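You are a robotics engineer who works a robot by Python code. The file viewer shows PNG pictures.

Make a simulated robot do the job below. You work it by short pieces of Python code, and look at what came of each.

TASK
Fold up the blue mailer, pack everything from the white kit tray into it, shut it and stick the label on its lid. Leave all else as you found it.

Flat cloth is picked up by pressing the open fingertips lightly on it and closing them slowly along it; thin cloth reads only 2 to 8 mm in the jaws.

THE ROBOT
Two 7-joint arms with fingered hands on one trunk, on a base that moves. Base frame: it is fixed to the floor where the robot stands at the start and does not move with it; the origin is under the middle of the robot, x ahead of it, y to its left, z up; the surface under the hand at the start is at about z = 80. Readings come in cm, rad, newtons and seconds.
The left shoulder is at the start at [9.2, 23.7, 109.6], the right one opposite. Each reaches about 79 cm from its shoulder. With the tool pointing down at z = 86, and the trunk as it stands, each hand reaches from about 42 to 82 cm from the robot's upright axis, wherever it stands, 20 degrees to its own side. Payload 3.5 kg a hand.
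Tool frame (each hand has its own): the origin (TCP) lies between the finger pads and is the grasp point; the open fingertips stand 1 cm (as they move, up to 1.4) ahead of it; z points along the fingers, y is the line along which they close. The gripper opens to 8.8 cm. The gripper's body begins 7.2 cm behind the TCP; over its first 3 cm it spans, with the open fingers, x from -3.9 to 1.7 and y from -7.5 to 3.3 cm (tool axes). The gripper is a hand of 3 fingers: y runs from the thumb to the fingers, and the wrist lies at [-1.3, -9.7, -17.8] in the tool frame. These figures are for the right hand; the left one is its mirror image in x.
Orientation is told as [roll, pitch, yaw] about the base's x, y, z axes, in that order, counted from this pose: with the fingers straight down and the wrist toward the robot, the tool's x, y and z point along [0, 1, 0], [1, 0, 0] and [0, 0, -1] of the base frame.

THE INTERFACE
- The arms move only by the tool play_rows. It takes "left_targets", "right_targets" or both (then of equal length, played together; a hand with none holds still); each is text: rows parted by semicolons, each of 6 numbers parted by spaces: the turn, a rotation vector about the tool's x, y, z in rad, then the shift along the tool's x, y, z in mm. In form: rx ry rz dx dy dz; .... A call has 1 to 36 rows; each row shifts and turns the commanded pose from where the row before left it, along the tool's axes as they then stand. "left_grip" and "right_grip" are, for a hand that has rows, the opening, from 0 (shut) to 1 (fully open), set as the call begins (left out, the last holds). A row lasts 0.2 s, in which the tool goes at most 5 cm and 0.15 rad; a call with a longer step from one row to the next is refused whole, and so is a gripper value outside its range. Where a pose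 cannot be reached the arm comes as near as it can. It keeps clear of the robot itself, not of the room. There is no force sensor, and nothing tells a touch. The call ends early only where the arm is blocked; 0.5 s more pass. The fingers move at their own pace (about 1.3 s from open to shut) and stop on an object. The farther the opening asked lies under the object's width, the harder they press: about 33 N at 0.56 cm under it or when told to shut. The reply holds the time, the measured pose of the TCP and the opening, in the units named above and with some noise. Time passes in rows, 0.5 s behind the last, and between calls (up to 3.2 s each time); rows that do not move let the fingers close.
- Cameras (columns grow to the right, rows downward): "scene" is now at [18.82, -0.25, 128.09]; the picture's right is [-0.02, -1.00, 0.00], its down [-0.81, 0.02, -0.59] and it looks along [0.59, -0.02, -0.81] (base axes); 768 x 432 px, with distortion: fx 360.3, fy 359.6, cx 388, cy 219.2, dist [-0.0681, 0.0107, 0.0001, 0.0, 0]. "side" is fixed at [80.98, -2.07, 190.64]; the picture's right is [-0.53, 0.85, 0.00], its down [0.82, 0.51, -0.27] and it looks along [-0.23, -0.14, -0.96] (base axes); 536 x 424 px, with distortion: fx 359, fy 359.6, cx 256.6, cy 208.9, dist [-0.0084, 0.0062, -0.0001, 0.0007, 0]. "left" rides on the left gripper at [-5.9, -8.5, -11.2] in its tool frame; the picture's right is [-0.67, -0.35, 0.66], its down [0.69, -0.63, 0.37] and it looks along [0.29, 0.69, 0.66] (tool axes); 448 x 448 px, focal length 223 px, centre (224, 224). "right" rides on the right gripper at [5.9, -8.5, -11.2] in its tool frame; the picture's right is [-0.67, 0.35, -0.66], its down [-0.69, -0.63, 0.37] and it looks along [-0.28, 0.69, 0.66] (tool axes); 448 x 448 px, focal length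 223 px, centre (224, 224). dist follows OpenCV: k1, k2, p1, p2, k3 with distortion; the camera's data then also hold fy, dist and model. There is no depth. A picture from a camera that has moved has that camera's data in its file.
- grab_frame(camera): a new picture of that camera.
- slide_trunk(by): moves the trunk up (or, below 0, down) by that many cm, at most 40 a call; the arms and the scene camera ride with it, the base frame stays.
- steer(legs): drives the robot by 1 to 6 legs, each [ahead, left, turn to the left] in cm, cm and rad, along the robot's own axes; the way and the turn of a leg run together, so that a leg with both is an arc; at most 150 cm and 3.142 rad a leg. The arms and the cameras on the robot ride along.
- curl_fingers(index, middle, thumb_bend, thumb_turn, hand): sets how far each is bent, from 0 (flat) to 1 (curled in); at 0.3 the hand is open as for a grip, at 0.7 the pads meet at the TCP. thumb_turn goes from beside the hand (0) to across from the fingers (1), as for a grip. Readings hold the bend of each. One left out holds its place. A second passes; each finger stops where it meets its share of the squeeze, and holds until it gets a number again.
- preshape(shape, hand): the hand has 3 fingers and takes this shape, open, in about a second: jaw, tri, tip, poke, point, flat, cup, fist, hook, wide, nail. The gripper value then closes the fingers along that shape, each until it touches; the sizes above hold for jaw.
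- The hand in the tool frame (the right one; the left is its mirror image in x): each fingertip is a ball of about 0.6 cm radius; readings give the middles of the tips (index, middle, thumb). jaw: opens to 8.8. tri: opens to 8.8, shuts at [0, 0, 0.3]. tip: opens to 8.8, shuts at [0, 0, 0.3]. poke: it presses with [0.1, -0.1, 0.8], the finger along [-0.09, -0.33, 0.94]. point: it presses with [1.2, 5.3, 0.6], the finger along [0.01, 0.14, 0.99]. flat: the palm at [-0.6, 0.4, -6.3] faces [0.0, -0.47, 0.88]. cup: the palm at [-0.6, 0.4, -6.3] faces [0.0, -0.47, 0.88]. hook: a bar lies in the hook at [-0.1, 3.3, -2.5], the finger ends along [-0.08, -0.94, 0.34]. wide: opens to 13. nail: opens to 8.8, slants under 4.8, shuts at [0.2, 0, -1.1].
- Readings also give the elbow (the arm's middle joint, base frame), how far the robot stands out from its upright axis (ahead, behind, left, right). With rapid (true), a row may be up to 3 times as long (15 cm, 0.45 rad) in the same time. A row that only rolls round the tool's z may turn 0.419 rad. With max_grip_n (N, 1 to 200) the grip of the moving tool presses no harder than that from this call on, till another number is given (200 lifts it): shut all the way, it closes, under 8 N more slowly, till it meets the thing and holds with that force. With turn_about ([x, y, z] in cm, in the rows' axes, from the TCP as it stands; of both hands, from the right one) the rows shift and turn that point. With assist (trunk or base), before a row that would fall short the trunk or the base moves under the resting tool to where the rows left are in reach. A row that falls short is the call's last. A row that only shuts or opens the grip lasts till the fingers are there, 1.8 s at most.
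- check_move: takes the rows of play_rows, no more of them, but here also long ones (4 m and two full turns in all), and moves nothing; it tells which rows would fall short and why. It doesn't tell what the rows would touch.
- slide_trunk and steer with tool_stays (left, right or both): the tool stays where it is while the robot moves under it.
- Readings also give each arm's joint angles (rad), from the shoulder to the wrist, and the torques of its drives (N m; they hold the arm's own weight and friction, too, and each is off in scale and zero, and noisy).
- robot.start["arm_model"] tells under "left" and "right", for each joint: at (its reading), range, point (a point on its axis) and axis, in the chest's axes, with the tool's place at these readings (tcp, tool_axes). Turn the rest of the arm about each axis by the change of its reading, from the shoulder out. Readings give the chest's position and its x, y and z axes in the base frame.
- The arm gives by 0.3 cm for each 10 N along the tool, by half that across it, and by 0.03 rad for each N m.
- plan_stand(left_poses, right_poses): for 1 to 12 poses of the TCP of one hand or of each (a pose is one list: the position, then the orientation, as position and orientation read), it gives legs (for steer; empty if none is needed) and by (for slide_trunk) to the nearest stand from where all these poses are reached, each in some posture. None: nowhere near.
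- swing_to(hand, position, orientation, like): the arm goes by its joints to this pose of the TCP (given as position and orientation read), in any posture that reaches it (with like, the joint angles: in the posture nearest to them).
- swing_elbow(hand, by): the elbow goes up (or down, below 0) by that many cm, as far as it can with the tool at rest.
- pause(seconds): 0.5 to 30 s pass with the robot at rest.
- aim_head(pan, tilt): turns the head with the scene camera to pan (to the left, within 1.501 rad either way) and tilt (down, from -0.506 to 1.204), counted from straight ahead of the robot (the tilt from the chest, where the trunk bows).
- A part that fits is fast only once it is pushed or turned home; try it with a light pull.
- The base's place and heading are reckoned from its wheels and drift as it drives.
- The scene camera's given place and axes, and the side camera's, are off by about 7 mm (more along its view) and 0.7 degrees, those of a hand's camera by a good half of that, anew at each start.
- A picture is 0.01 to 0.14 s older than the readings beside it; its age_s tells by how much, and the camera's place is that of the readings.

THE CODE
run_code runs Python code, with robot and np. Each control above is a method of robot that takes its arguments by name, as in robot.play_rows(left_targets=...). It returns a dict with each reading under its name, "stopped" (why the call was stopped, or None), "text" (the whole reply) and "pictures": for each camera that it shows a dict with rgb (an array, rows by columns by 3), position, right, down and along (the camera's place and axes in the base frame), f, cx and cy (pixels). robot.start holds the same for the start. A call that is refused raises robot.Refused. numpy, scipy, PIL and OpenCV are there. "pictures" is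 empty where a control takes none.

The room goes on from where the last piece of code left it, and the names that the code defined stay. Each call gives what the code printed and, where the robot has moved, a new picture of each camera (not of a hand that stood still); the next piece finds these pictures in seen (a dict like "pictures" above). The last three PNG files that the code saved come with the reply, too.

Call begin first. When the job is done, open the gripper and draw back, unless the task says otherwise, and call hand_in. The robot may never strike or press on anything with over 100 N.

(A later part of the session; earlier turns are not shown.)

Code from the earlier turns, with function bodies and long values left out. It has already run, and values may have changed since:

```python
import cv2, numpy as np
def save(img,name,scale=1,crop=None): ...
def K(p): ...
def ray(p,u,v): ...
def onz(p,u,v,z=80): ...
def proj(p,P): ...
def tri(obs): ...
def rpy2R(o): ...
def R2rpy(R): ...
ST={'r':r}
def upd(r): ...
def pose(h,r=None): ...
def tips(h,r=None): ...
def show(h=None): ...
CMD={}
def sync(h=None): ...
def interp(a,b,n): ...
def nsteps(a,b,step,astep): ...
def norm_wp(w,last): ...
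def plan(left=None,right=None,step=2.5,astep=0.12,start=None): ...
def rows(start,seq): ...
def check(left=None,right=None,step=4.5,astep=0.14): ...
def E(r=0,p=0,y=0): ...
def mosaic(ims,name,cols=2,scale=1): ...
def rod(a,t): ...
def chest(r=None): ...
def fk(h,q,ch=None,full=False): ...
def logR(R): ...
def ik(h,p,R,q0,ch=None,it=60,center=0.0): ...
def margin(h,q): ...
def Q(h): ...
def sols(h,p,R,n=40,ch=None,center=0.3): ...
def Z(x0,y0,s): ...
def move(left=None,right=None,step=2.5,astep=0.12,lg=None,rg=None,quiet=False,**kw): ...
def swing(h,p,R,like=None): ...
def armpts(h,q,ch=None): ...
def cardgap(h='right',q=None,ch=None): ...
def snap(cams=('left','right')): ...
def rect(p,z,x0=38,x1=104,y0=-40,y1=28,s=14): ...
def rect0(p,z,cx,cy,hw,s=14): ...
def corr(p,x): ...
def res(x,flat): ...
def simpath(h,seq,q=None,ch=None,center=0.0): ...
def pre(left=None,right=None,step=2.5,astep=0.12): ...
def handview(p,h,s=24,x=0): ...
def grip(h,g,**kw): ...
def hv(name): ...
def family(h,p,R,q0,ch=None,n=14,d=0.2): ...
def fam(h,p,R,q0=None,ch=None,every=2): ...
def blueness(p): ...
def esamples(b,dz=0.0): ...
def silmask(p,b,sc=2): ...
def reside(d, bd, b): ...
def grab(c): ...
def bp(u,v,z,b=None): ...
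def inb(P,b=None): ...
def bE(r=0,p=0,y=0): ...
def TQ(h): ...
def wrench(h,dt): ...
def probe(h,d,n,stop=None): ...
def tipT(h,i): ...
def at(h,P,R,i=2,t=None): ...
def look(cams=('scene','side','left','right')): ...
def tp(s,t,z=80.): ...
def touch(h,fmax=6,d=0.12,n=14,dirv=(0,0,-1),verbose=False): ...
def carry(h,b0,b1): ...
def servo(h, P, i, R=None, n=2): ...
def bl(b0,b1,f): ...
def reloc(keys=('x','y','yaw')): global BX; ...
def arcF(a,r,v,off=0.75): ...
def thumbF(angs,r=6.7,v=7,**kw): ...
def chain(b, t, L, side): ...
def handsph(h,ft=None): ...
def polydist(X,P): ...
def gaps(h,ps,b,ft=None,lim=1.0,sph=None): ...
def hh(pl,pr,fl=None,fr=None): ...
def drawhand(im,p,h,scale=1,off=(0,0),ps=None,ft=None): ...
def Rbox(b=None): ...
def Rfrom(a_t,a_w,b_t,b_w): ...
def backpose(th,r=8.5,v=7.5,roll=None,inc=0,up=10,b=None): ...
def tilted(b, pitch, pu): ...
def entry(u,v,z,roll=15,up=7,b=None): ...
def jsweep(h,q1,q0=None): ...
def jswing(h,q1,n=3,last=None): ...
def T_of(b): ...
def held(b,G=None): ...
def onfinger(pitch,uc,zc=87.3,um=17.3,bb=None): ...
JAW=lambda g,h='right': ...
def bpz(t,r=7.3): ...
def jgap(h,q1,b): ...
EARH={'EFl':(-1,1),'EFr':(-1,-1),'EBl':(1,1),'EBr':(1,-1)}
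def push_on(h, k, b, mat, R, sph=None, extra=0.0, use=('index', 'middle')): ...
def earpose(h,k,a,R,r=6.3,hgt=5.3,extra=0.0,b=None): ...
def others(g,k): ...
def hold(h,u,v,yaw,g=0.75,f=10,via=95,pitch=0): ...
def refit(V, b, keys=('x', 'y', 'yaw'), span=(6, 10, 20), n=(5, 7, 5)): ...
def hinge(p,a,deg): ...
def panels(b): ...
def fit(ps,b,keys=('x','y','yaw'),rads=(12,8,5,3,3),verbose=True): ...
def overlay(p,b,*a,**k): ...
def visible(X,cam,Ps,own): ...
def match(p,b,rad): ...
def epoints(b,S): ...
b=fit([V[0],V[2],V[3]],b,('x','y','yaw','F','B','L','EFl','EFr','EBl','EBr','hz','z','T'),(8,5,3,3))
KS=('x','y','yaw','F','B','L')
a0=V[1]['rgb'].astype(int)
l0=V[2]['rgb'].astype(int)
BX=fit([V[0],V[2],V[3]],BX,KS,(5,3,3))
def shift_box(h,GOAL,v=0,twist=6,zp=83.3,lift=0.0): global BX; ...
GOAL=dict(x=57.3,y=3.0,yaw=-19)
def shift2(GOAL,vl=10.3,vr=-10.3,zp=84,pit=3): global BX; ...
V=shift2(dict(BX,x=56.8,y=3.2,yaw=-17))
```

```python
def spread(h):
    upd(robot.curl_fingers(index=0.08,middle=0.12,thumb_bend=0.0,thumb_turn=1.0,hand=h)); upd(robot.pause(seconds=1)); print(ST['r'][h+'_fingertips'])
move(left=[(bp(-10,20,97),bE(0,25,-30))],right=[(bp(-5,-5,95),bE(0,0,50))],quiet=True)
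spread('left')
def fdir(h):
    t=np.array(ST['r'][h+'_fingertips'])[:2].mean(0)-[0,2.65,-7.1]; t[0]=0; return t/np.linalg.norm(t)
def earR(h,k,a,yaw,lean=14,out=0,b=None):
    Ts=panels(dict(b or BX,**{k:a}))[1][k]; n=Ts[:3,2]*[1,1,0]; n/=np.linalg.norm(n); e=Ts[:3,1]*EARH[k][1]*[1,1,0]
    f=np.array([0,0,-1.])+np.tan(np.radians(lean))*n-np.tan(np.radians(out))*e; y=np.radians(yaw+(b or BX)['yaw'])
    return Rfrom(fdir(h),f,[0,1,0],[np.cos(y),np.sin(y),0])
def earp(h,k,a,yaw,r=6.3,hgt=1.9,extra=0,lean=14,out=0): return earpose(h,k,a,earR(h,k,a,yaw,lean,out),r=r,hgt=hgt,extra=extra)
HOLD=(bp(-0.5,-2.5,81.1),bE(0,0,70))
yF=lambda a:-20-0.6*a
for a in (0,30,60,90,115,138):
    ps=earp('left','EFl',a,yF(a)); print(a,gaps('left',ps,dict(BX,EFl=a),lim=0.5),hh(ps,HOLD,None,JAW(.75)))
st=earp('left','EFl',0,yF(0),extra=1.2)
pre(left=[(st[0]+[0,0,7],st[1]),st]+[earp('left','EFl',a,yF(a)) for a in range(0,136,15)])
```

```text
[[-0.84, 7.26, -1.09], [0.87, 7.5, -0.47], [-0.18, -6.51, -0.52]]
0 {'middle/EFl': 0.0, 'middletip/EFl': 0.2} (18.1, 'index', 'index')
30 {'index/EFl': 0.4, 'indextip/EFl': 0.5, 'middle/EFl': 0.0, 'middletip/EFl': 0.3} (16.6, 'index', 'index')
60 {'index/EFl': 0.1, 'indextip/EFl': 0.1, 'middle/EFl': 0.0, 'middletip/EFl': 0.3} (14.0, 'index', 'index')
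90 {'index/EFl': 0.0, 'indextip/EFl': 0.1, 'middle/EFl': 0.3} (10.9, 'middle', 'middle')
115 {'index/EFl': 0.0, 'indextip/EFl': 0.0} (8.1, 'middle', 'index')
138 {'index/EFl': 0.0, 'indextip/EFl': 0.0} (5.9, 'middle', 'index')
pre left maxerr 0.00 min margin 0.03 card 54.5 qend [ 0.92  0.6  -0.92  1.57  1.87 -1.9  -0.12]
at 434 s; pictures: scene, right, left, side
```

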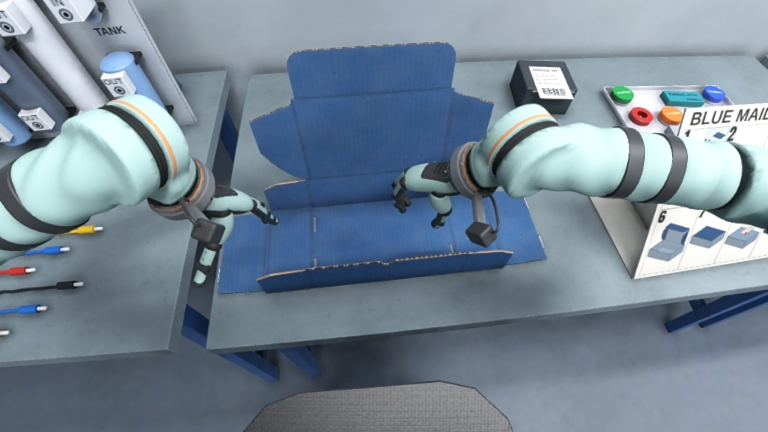

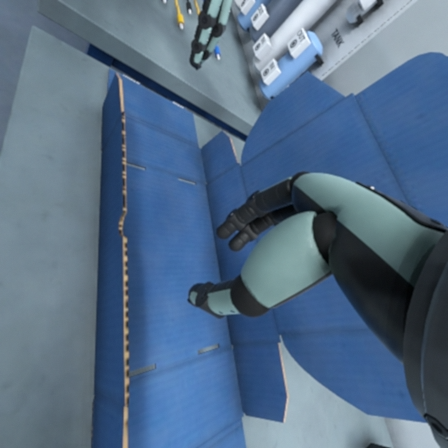

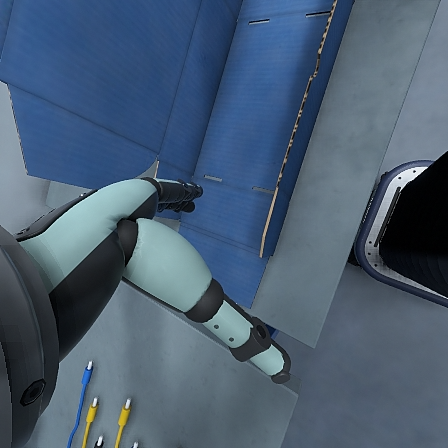

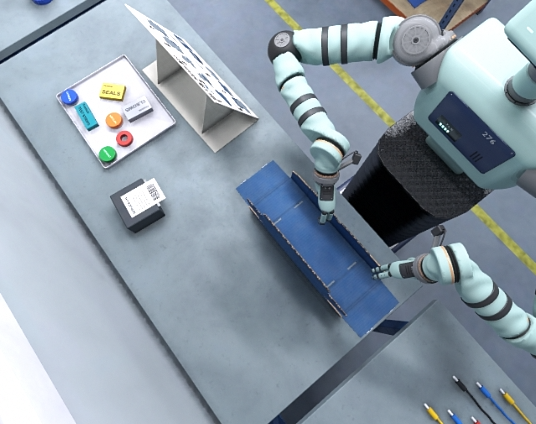

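```python
hold('right',-0.5,-2.5,70,g=0.75,f=16)
yF=lambda a:-30-0.55*a
EP=lambda a,**k:earp('left','EFl',a,yF(a),lean=21,**k)
st=EP(0,extra=1.2)
move(left=[(st[0]+[0,0,8],st[1]),st]); tl=TQ('left'); ims=[]
for a in (0,12,25,45):
    move(left=[EP(a)],step=0.6,quiet=True); V=look()
    b=fit(V,dict(BX,EFl=a),('x','y','yaw','F','EFl'),(6,4,3),verbose=False); print(a,{k:round(b[k],1) for k in('x','y','yaw','F','EFl')},wrench('left',TQ('left')-tl).round(1))
    ims.append(overlay(V[2],b,2,only=['F','EFl','Sl']))
    if abs(b['yaw']-BX['yaw'])>2: break
mosaic(ims[-2:],'a.png')
```

```text
hold gaps {}
right touch: cmd [55.3   0.99 80.52] tipz [80.95 81.02 80.99] F [-4.2 -2.9 21.7] steps 6
NOTE: ['left hand out of reach, approached as far as the arm can: row 3 (row 3: joint 4 at its end (1 is at the shoulder); short by 1.2 cm and 0.035 rad)']
Traceback (most recent call last):
  File "code84", line 6, in <module>
    move(left=[(st[0]+[0,0,8],st[1]),st]); tl=TQ('left'); ims=[]
    ~~~~^^^^^^^^^^^^^^^^^^^^^^^^^^^^^^^^^
  File "code11", line 15, in move
    raise RuntimeError('move fell short')
RuntimeError: move fell short
at 441 s; pictures: scene, right, left, side
```

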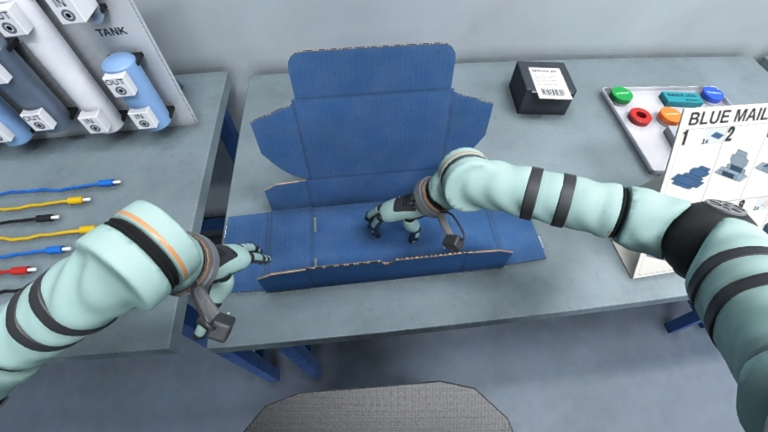

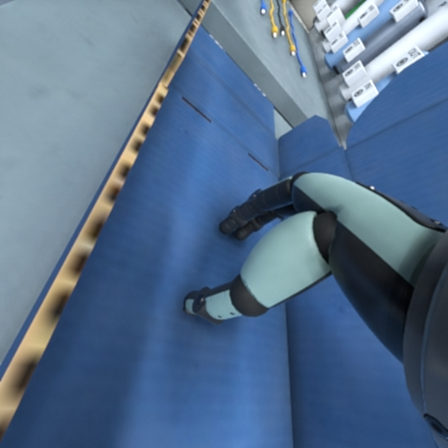

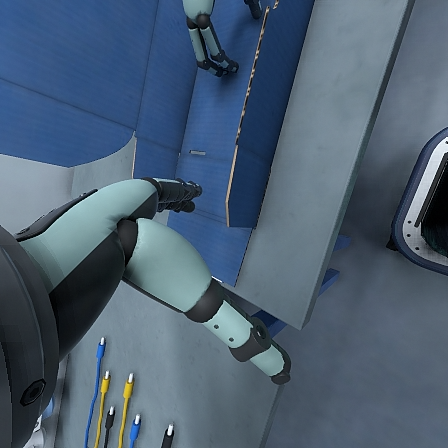

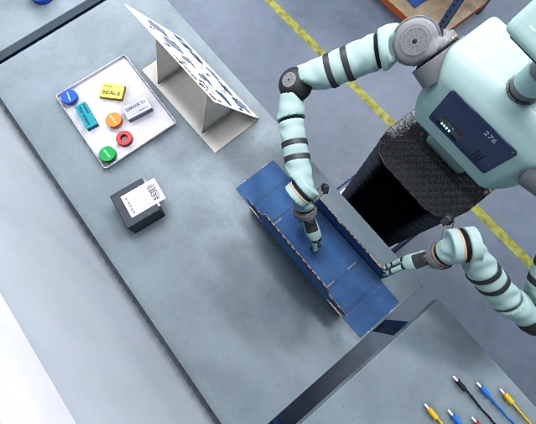

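```python
print(inb(tips('left')),Q('left'))
R_=st[1]; tm=np.array(ST['r']['left_fingertips'])[:2].mean(0)
WL=[at('left',bp(-8,24.5,89),R_,t=tm),at('left',bp(-8.5,24.5,83),R_,t=tm),at('left',bp(-10.8,23.5,82.3),R_,t=tm),st]
for w_ in WL: print(gaps('left',w_,BX,lim=1))
pre(left=WL); check(left=WL)
```

```text
[[ -8.08  17.7   91.07]
 [ -7.19  19.29  90.58]
 [-19.47  24.29  95.1 ]] [ 0.5   0.8  -0.63  2.51  1.68 -2.51  1.68]
{}
{}
{}
{'index/EFl': -0.3, 'indextip/EFl': -0.3, 'middle/EFl': -0.8, 'middletip/EFl': -0.2, 'middletip/Sl': 1.0}
pre left maxerr 1.10 min margin 0.00 card 60.5 qend [ 0.12  0.53 -0.57  2.38  1.04 -2.27  1.12]
left hand would fall short: row 2 (row 2: joint 4, 6 at its end (1 is at the shoulder); short by 3.1 cm and 0.017 rad; another posture of the arm reaches the last pose; with assist the robot looks for a place from which the rows are in reach)
left fingertips at the last pose, as now bent (base frame): [[53.9, 23.2, 82.5], [55.2, 24.4, 82.1], [45.0, 32.9, 86.5]]
at 441 s; pictures: scene, side
```

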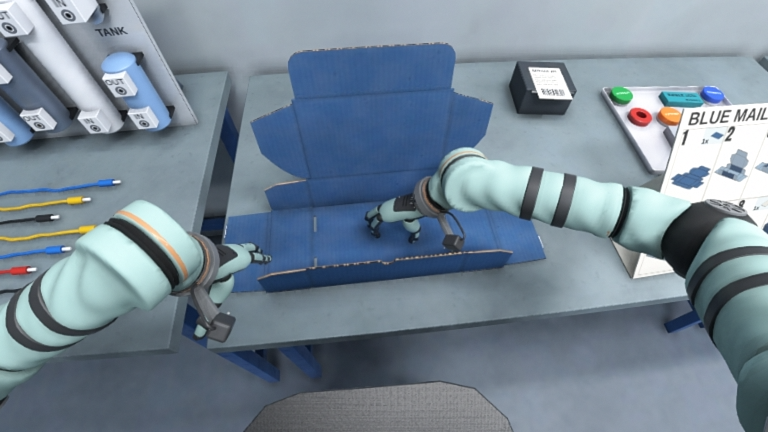

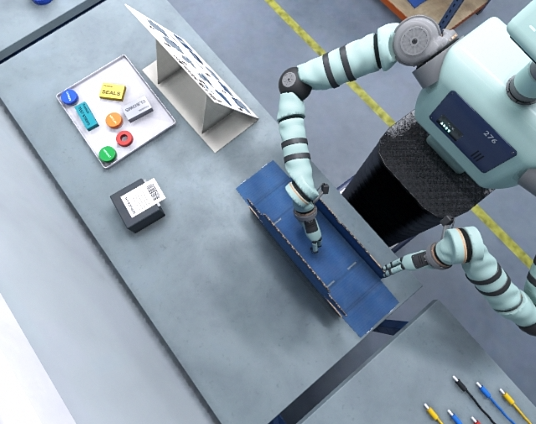

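```python
_po=push_on
def push_on(h,k,b,mat,R,sph=None,extra=0.0,use=('index','middle')): return _po(h,k,b,mat,R,sph,-extra,use)
c0=dict(CMD)
r=upd(robot.slide_trunk(by=9,tool_stays='both')); print(r['text'][-300:]); sync('left'); print(pose('right')[0]-c0['right'][0])
st=EP(0,extra=1.2); WL=[(st[0]+[0,0,7],st[1]),st]
for w_ in WL: print(gaps('left',w_,BX,lim=1.5))
pre(left=WL+[EP(a) for a in range(0,136,15)]); check(left=WL)
```

```text
18.7, 110.69]
trunk travel left (down, up): [-36.6, 8.8]
robot x, y, heading: [15.92, 21.96, -0.36]
stands out: [48.1, 25.6, 48.0, 40.9]
chest position: [13.63, 22.67, 128.96]
chest axes: [[0.937, -0.3485, -0.0225], [0.3486, 0.9373, -0.0012], [0.0215, -0.0067, 0.9997]]
head pan, tilt: [-0.08, 0.918]
[0.12 0.34 0.71]
{}
{'middle/EFl': 1.1, 'middletip/EFl': 1.2, 'middletip/table': 1.4}
pre left maxerr 0.00 min margin 0.17 card 55.1 qend [ 0.85  0.43 -1.01  1.07  1.82 -1.62 -0.63]
every row is in reach
left fingertips at the last pose, as now bent (base frame): [[51.6, 23.8, 82.5], [52.9, 25.0, 82.1], [42.7, 33.5, 86.5]]
at 443 s; pictures: scene, right, side
```

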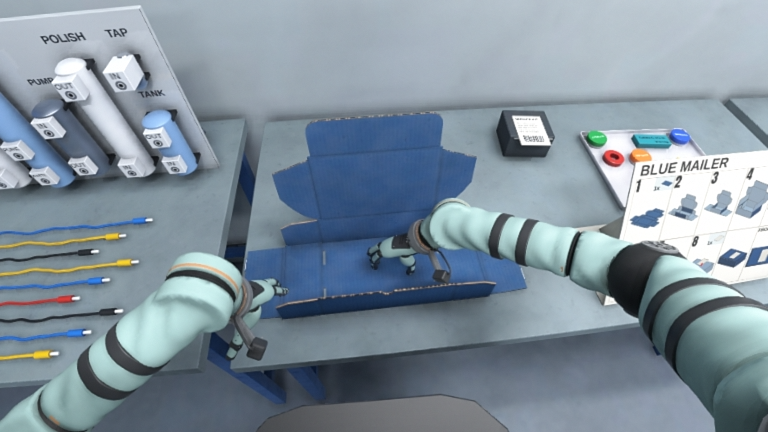

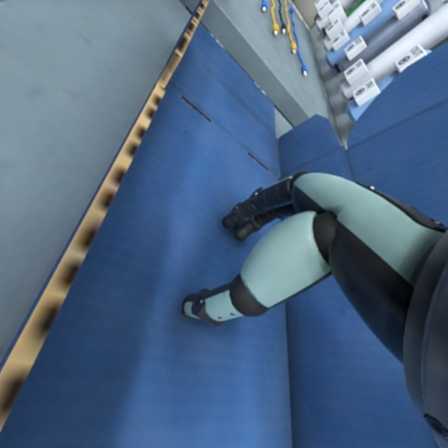

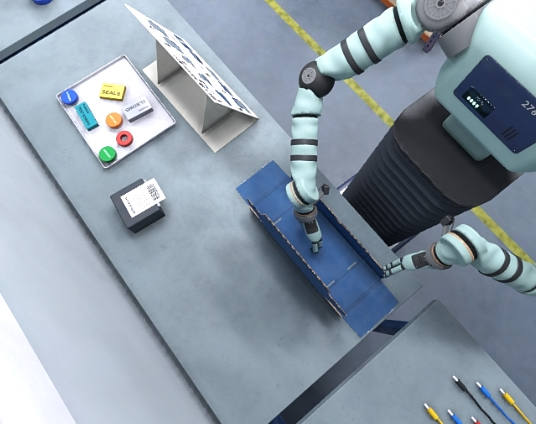

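```python
upd(robot.aim_head(pan=-0.08,tilt=1.05))
V=look(); BX=fit(V,BX,('x','y','yaw','F','B','L'),(6,4,3))
st=EP(0,extra=1.2)
move(left=[(st[0]+[0,0,8],st[1]),st]); tl=TQ('left'); ims=[]
for a in (0,12,25,45):
    move(left=[EP(a)],step=0.6,quiet=True); V=look()
    b=fit(V,dict(BX,EFl=a),('x','y','yaw','F','EFl'),(6,4,3),verbose=False); print(a,{k:round(b[k],1) for k in('x','y','yaw','F','EFl')},wrench('left',TQ('left')-tl).round(1))
    ims.append(overlay(V[2],b,2,only=['F','EFl','Sl']))
    if abs(b['yaw']-BX['yaw'])>2: break
mosaic(ims[-2:],'a.png')
```

```text
{'x': 56.48, 'y': 3.18, 'yaw': -18.16, 'F': 90.48, 'z': 80.3, 'B': 81.38, 'L': 4.13, 'EFl': -0.56, 'EFr': -0.0, 'EBl': -1.26, 'EBr': 0.19} n [195, 286, 83, 42] med 0.41
left at [47.08 29.42 84.02] err [ 0.05 -0.28  0.21] rot err [ 0.2 -0.3  0.3] w 12.34 elb [35.53, 57.97, 104.05] mg 0.37
0 {'x': 56.5, 'y': 3.2, 'yaw': -18.3, 'F': 90.8, 'EFl': 2.6} [ 0.1 -0.1 -0.9]
12 {'x': 56.5, 'y': 3.2, 'yaw': -18.2, 'F': 90.7, 'EFl': 15.3} [-1.5 -0.  -1.8]
25 {'x': 56.5, 'y': 3.2, 'yaw': -18.2, 'F': 91.2, 'EFl': 20.6} [-2.2 -1.  -1.9]
45 {'x': 56.5, 'y': 3.2, 'yaw': -18.2, 'F': 90.2, 'EFl': 56.9} [-3.3 -1.2 -4.2]
at 451 s; pictures: scene, left, side, a.png
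```

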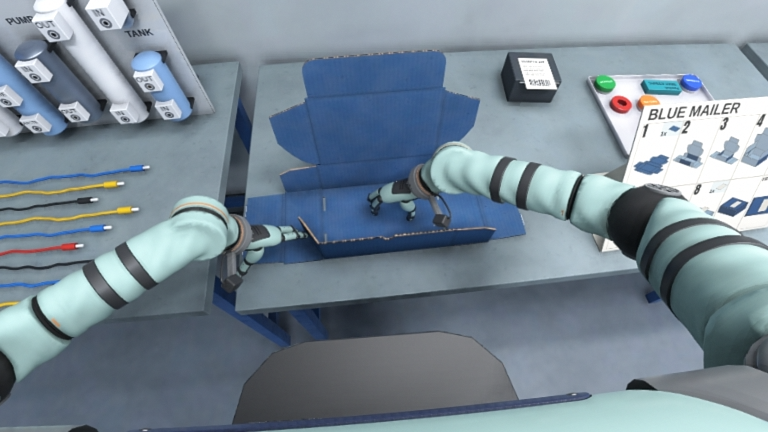

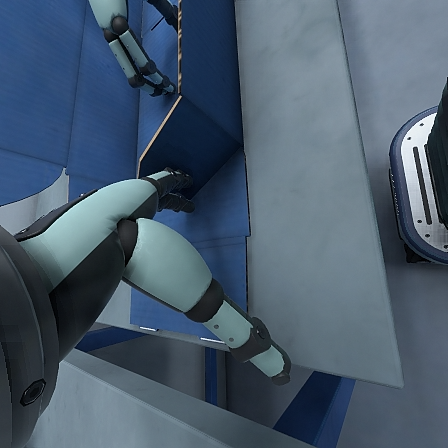

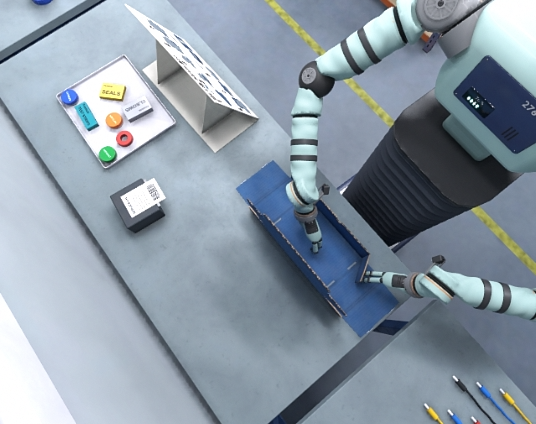

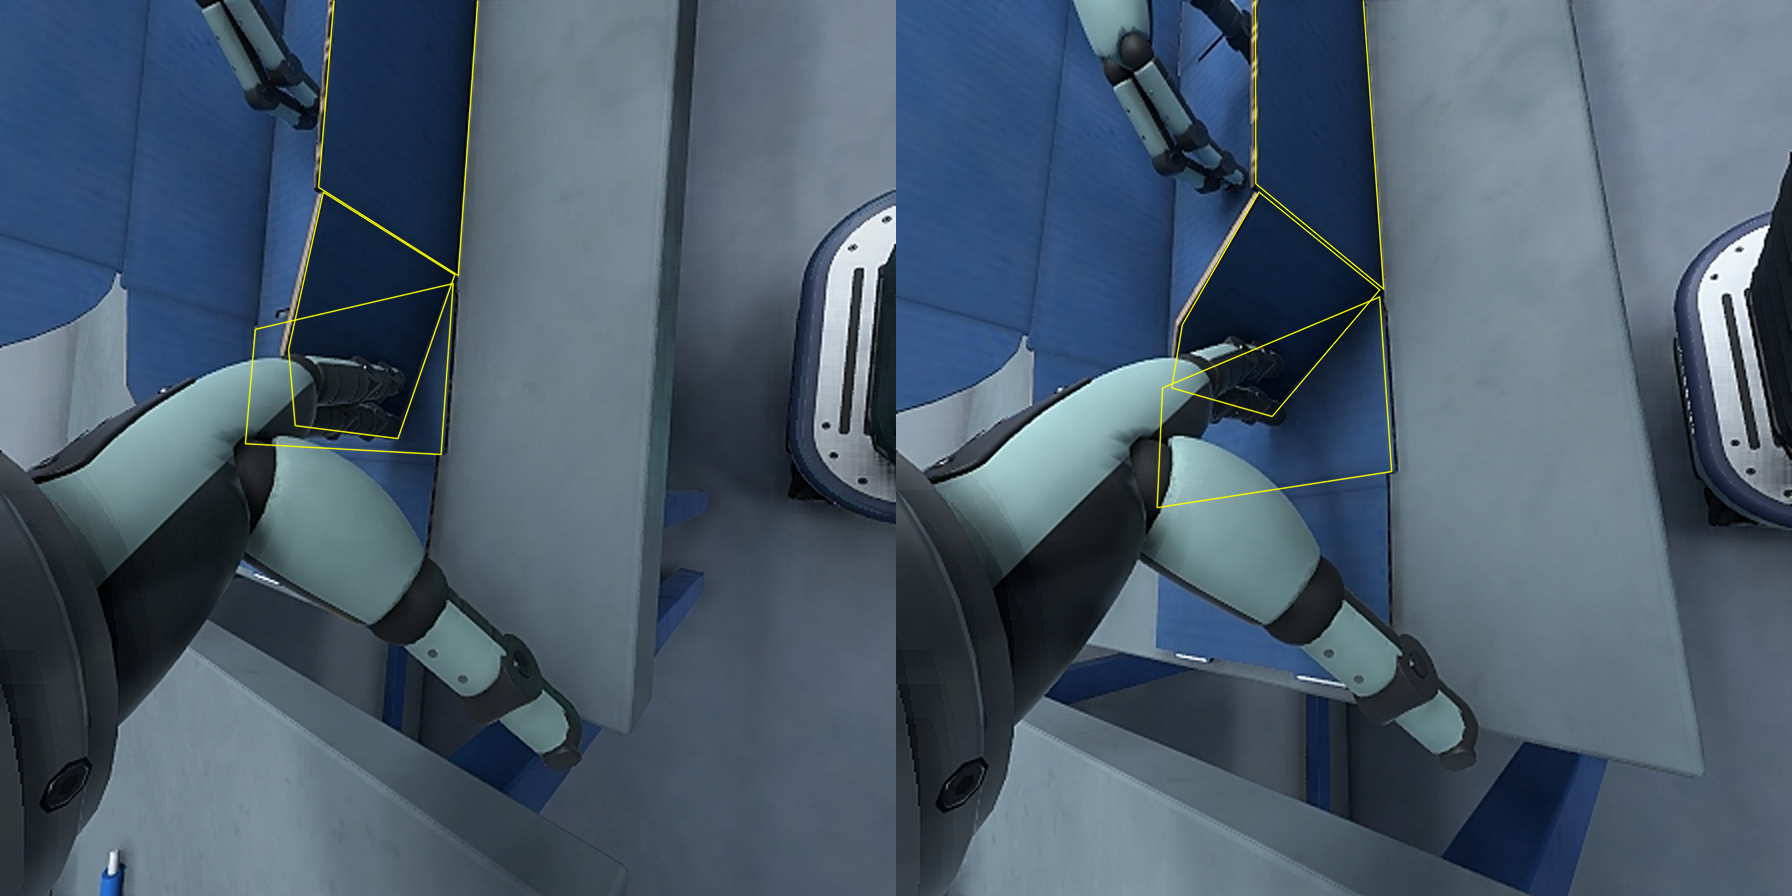

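```python
move(left=[EP(a) for a in (60,75,90,105,120,132)],step=0.8,quiet=True); V=look()
b=fit(V,dict(BX,EFl=132),('x','y','yaw','F','EFl'),(8,5,3)); im=overlay(V[0],b,6,(260,150,420,290))
move(left=[EP(a) for a in (120,105,90,72)],step=1.2,quiet=True); V=look()
b=fit(V,dict(b,EFl=90),('x','y','yaw','F','EFl'),(8,5,3))
mosaic([im,overlay(V[0],b,6,(260,150,420,290))],'a.png'); save(overlay(V[3],b,2),'b.png')
```

```text
{'x': 56.45, 'y': 3.08, 'yaw': -18.18, 'F': 86.76, 'z': 80.3, 'B': 81.38, 'L': 4.13, 'EFl': 125.12, 'EFr': -0.0, 'EBl': -1.26, 'EBr': 0.19} n [182, 288, 82, 45] med 0.44
{'x': 56.47, 'y': 3.13, 'yaw': -18.1, 'F': 86.54, 'z': 80.3, 'B': 81.38, 'L': 4.13, 'EFl': 83.27, 'EFr': -0.0, 'EBl': -1.26, 'EBr': 0.19} n [199, 289, 95, 44] med 0.52
at 458 s; pictures: scene, left, side, a.png, b.png
```

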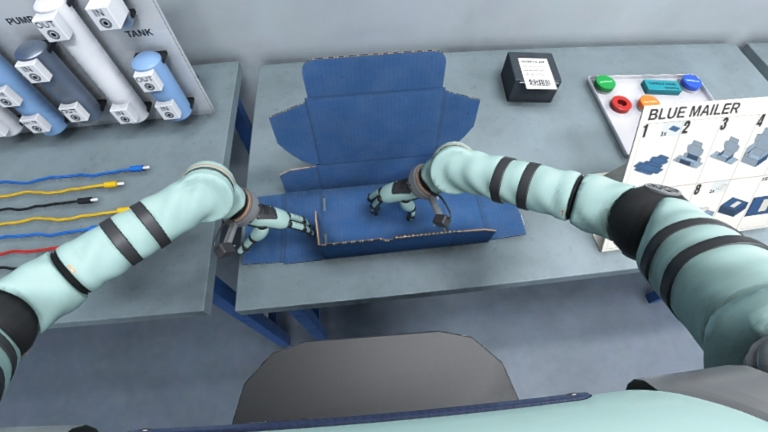

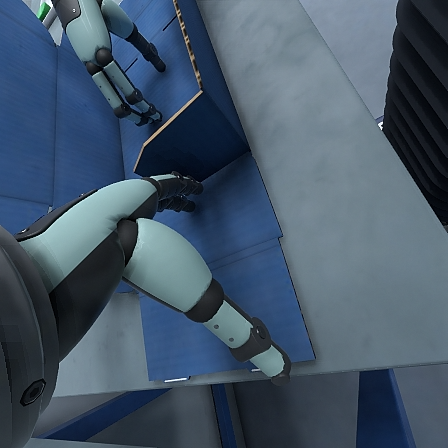

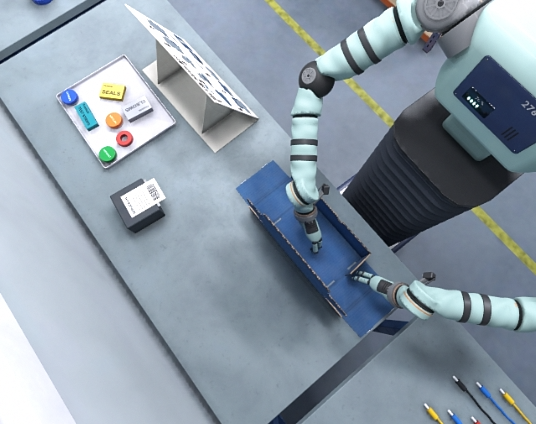

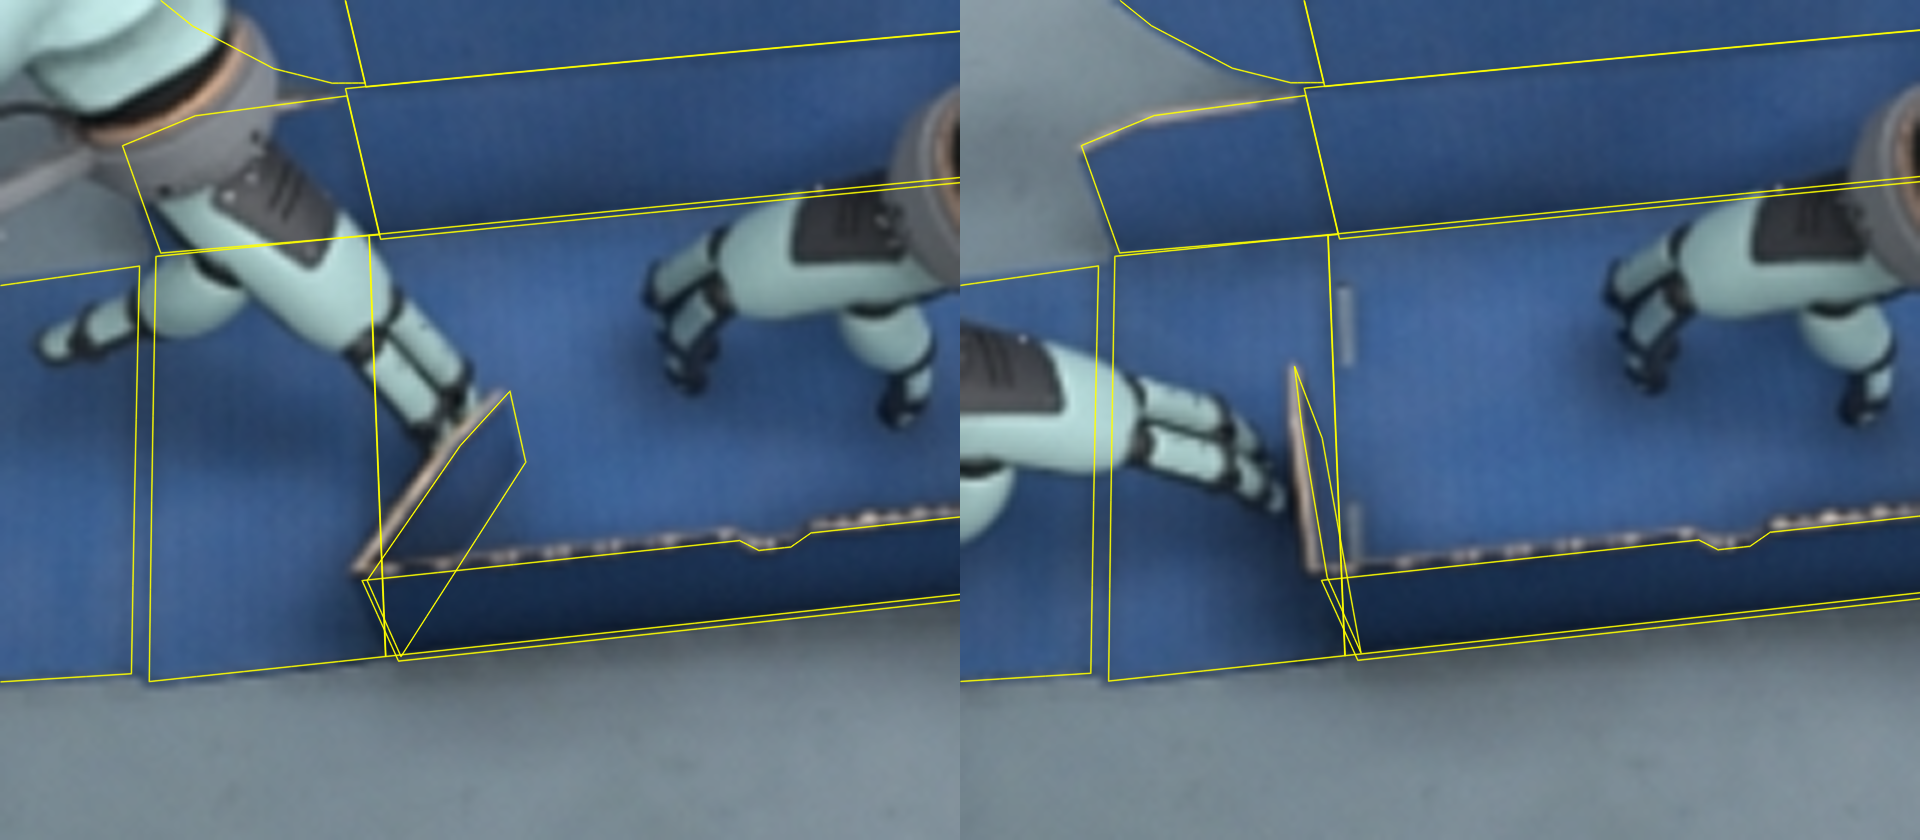

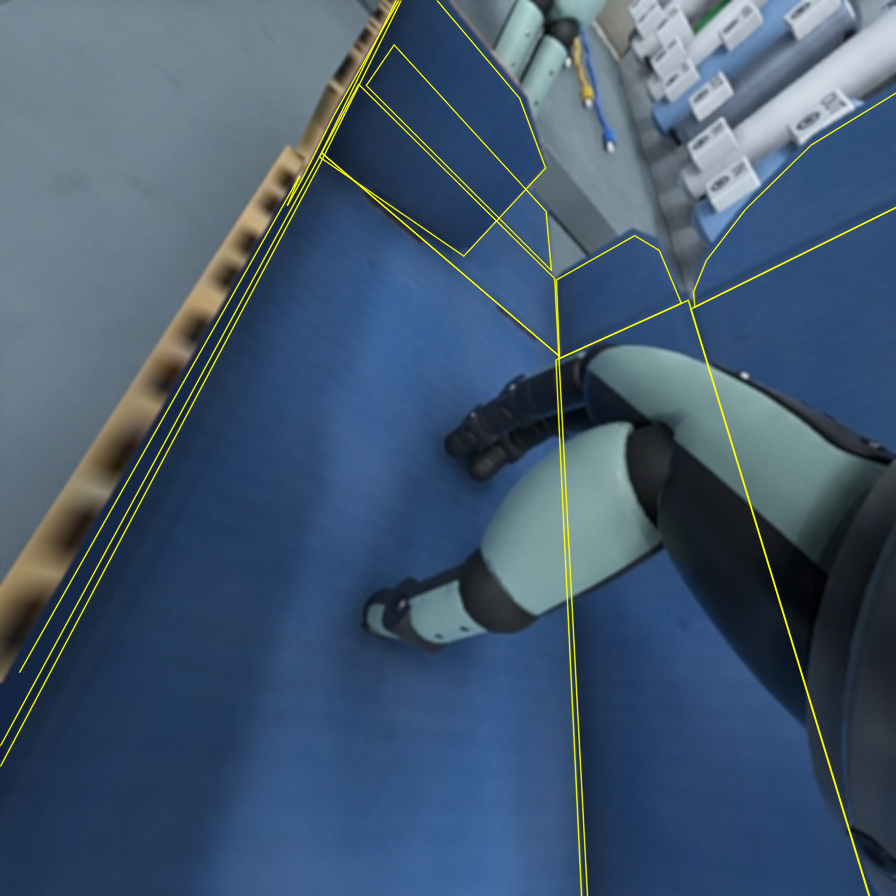

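```python
import inspect
names=[n for n,v in list(globals().items()) if callable(v) and getattr(v,'__module__',None) in ('__main__',None,'builtins',__name__) and not n.startswith('_')]
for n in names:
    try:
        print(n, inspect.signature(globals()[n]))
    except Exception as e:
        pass
print(b)
V=look()
print([v.keys() for v in V][:1])
```

```text
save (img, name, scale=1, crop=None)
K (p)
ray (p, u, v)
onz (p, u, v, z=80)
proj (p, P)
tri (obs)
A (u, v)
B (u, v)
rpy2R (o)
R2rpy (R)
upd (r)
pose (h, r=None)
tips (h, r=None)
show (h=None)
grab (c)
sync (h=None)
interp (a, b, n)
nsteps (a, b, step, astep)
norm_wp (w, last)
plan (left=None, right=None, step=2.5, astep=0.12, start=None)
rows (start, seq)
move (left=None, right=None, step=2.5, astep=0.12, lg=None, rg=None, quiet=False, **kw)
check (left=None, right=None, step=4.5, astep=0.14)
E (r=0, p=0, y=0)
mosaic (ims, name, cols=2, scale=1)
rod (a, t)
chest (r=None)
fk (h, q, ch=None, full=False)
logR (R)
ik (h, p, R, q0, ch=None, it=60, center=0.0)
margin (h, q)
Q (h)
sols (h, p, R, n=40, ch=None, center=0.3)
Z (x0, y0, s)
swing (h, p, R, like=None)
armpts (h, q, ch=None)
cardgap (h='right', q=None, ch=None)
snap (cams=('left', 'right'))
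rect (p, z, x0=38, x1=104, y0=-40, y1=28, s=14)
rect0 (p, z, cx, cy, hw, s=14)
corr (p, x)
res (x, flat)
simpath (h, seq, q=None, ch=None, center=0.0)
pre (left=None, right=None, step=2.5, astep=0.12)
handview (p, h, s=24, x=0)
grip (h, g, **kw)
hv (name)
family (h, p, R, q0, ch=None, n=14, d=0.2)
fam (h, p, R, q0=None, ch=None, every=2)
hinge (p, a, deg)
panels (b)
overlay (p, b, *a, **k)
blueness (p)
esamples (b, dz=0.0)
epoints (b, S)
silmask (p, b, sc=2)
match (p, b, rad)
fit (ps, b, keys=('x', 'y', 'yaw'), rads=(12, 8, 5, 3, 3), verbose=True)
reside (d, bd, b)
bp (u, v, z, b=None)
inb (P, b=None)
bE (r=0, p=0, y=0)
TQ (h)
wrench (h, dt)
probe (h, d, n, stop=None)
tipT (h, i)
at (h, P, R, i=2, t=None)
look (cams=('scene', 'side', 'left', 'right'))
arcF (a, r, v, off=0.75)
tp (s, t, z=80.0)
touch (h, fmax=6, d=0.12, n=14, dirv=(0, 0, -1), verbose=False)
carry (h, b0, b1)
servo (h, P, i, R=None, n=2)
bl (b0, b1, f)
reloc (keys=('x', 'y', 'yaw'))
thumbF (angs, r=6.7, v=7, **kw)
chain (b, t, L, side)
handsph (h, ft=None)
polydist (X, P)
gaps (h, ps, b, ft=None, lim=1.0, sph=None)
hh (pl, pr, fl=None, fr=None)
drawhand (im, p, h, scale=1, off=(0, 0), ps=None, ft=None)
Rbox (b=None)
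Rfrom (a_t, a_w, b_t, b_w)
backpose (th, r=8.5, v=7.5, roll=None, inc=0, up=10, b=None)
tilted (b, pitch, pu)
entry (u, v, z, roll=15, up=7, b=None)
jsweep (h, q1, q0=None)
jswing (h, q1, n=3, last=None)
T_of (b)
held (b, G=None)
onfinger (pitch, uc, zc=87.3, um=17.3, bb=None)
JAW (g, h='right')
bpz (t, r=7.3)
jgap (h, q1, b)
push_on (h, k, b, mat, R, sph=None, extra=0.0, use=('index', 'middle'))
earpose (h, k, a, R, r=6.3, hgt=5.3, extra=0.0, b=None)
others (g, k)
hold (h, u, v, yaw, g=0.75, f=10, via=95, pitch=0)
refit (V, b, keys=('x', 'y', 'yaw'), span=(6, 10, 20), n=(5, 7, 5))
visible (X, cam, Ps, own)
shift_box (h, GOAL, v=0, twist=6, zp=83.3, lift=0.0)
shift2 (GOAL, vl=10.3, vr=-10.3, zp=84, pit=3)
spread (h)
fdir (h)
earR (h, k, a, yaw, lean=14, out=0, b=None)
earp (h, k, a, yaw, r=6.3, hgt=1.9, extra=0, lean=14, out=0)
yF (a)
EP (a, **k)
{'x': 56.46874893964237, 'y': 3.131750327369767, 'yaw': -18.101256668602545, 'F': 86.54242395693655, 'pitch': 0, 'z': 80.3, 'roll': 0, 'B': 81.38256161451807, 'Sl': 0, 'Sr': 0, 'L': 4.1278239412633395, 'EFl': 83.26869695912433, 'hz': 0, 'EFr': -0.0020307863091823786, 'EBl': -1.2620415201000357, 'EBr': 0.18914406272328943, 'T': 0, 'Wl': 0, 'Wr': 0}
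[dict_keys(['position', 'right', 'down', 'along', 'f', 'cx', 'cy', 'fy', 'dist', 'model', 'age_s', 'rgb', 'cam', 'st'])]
at 458 s; pictures: none, as the robot has not moved
```

```python
BX=dict(b)
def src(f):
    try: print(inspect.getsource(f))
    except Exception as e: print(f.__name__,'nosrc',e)
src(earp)
import dis
for i,v in enumerate(V):
    print(v['cam'],v['rgb'].shape)
o=overlay(V[0],b,2)
print(type(o))
save(V[0]['rgb'],'s.png',2)
save(V[1]['rgb'],'d.png',2)
mosaic([V[2]['rgb'],V[3]['rgb']],'h.png',2,1.5)
show()
```

```text
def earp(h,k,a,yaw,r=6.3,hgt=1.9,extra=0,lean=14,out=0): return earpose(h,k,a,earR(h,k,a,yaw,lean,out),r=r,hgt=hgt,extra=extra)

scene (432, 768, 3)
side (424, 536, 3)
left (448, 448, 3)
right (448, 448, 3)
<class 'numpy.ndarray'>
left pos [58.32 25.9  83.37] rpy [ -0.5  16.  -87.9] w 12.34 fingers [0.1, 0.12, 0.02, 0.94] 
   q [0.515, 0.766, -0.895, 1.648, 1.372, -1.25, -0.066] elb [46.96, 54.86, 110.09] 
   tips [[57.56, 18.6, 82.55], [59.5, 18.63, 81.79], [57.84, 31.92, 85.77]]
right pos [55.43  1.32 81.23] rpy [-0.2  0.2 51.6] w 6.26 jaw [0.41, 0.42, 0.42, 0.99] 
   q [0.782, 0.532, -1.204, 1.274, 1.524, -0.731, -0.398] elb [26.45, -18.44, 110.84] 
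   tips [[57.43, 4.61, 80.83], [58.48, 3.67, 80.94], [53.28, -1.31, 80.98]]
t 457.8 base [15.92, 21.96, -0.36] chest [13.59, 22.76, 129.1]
at 458 s; pictures: s.png, d.png, h.png
```

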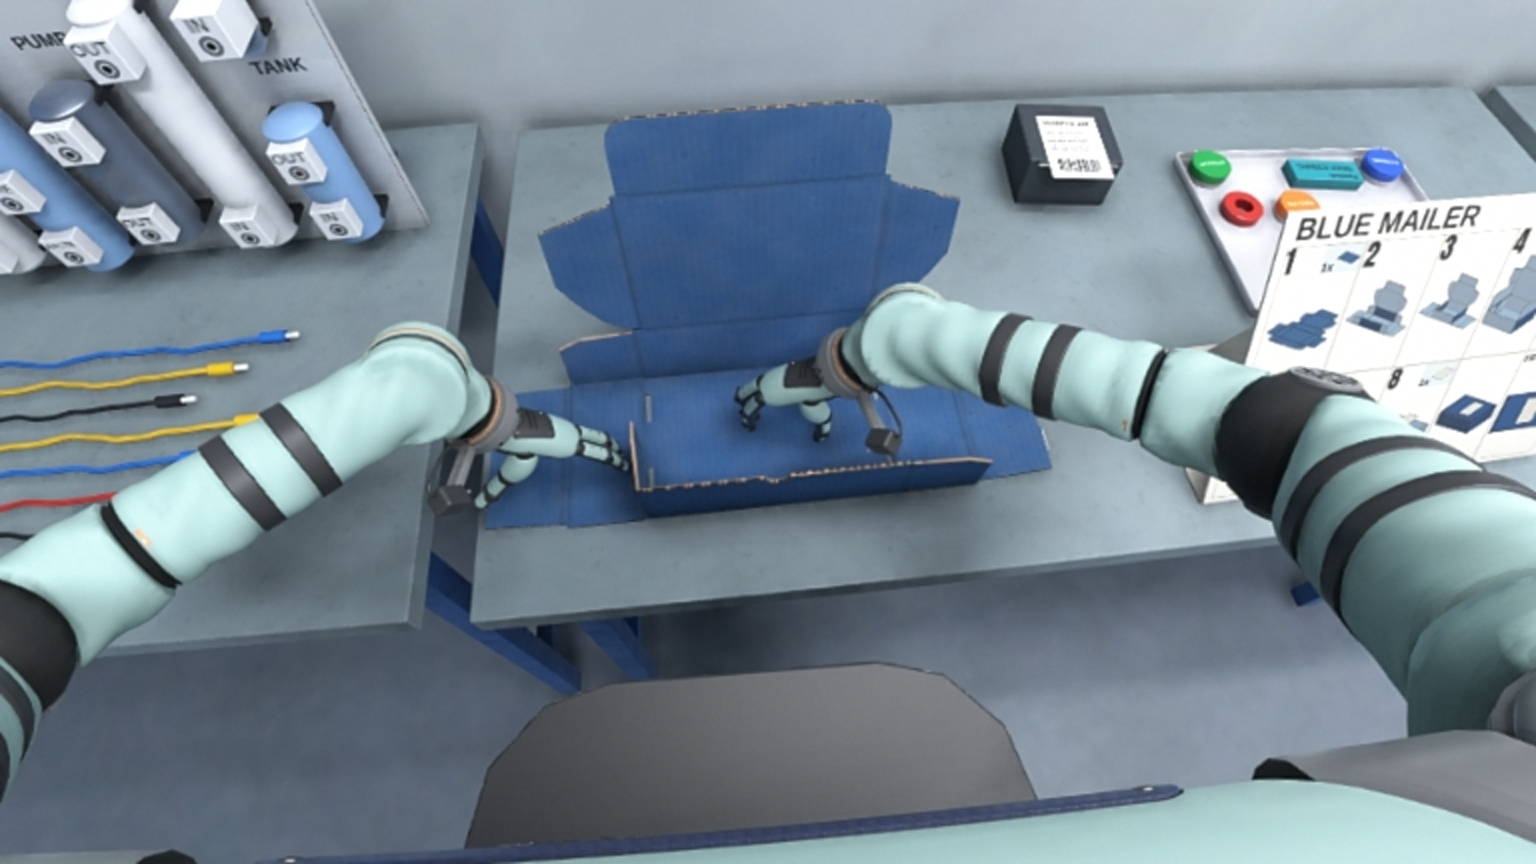

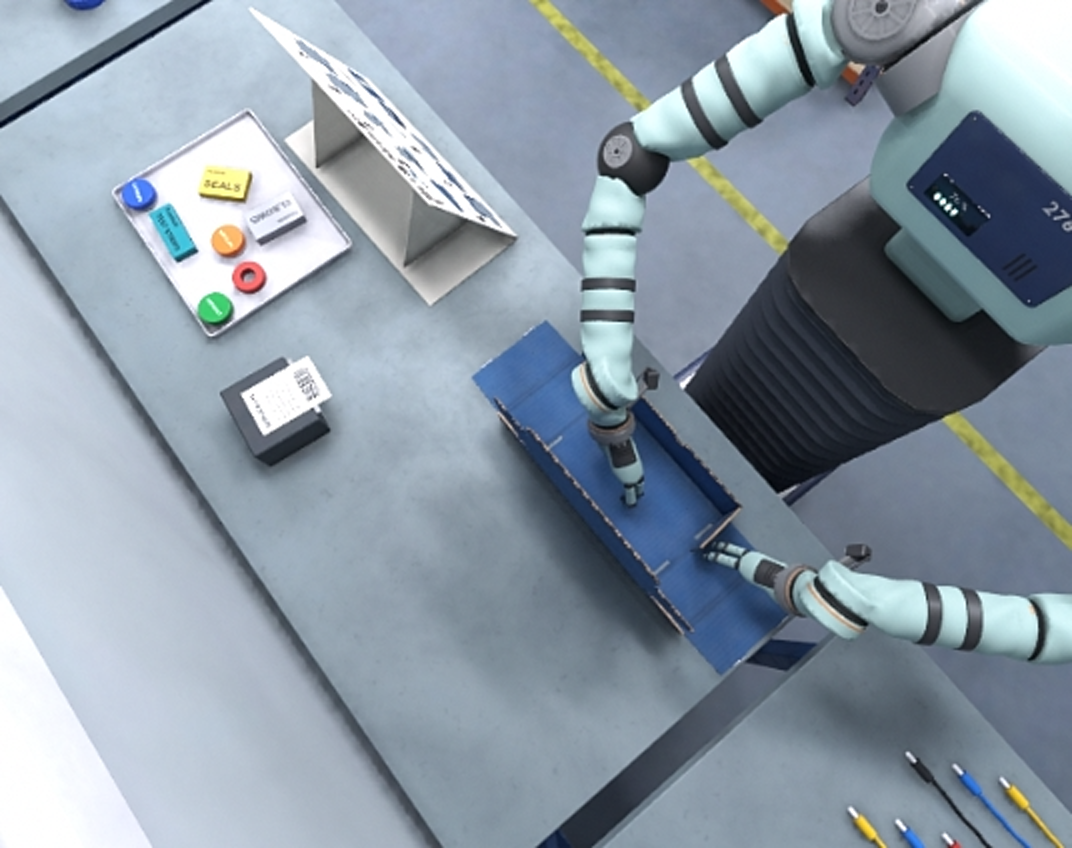

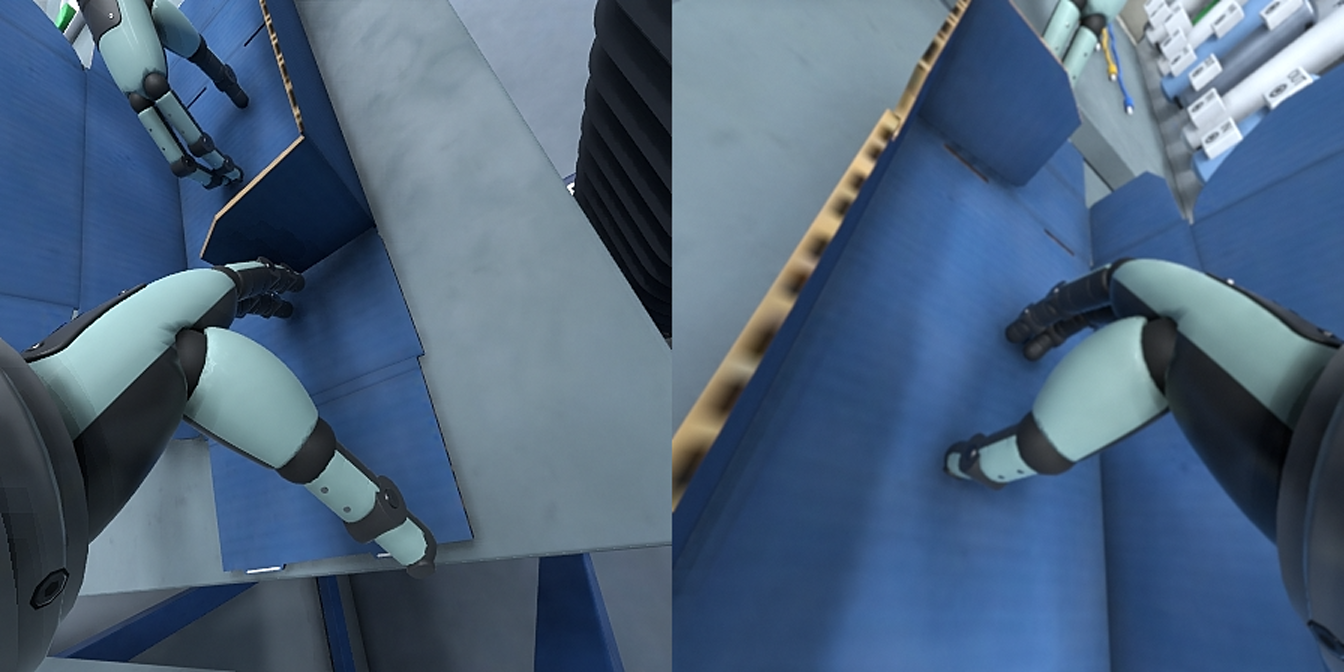

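```python
angs=[80,95,110,122,132,138,143]
W=[EP(a) for a in angs]
for a,w in zip(angs,W): print(a,w[0].round(1),others(gaps('left',w,dict(BX,EFl=a),lim=0.6),'EFl'),hh(w,pose('right')))
pre(left=W)
move(left=W,step=1.2,astep=0.08)
V=look(); b=fit(V,dict(BX,EFl=135),('x','y','yaw','F','EFl'),(8,5,3))
move(left=[EP(a) for a in (132,120,105,90,76)],step=1.2,astep=0.08)
V=look(); b=fit(V,dict(BX,EFl=92),('x','y','yaw','F','EFl'),(8,5,3))
mosaic([overlay(V[2],b,1.5),overlay(V[3],b,1.5)],'h.png')
```

```text
80 [59.  25.  83.8] {} (11.5, 'middle', 'middle')
95 [59.9 23.3 83.8] {} (9.8, 'middle', 'middle')
110 [60.3 21.5 83.9] {} (8.2, 'middle', 'middle')
122 [60.4 20.  84. ] {} (7.0, 'middle', 'index')
132 [60.3 18.9 84. ] {} (6.1, 'middle', 'index')
138 [60.2 18.2 84.1] {} (5.6, 'middle', 'index')
143 [60.  17.7 84.1] {'wrist/Wl': 0.5} (5.3, 'middle', 'index')
pre left maxerr 0.00 min margin 0.79 card 53.9 qend [ 0.88  0.38 -1.03  1.02  1.85 -1.67 -0.67]
left at [60.22 17.53 84.28] err [ 0.2  -0.17  0.19] rot err [ 0.2 -0.1 -0. ] w 12.03 elb [51.39, 39.65, 112.24] mg 0.79
{'x': 56.52, 'y': 3.33, 'yaw': -18.18, 'F': 84.48, 'z': 80.3, 'B': 81.38, 'L': 4.13, 'EFl': 140.94, 'EFr': -0.0, 'EBl': -1.26, 'EBr': 0.19} n [184, 290, 79, 40] med 0.63
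left at [58.57 25.28 83.78] err [-0.02 -0.19  0.08] rot err [ 0.1 -0.3  0. ] w 12.33 elb [47.37, 54.77, 110.53] mg 0.88
{'x': 56.48, 'y': 3.2, 'yaw': -18.15, 'F': 84.13, 'z': 80.3, 'B': 81.38, 'L': 4.13, 'EFl': 94.94, 'EFr': -0.0, 'EBl': -1.26, 'EBr': 0.19} n [200, 297, 112, 37] med 0.54
at 463 s; pictures: scene, left, side, h.png
```

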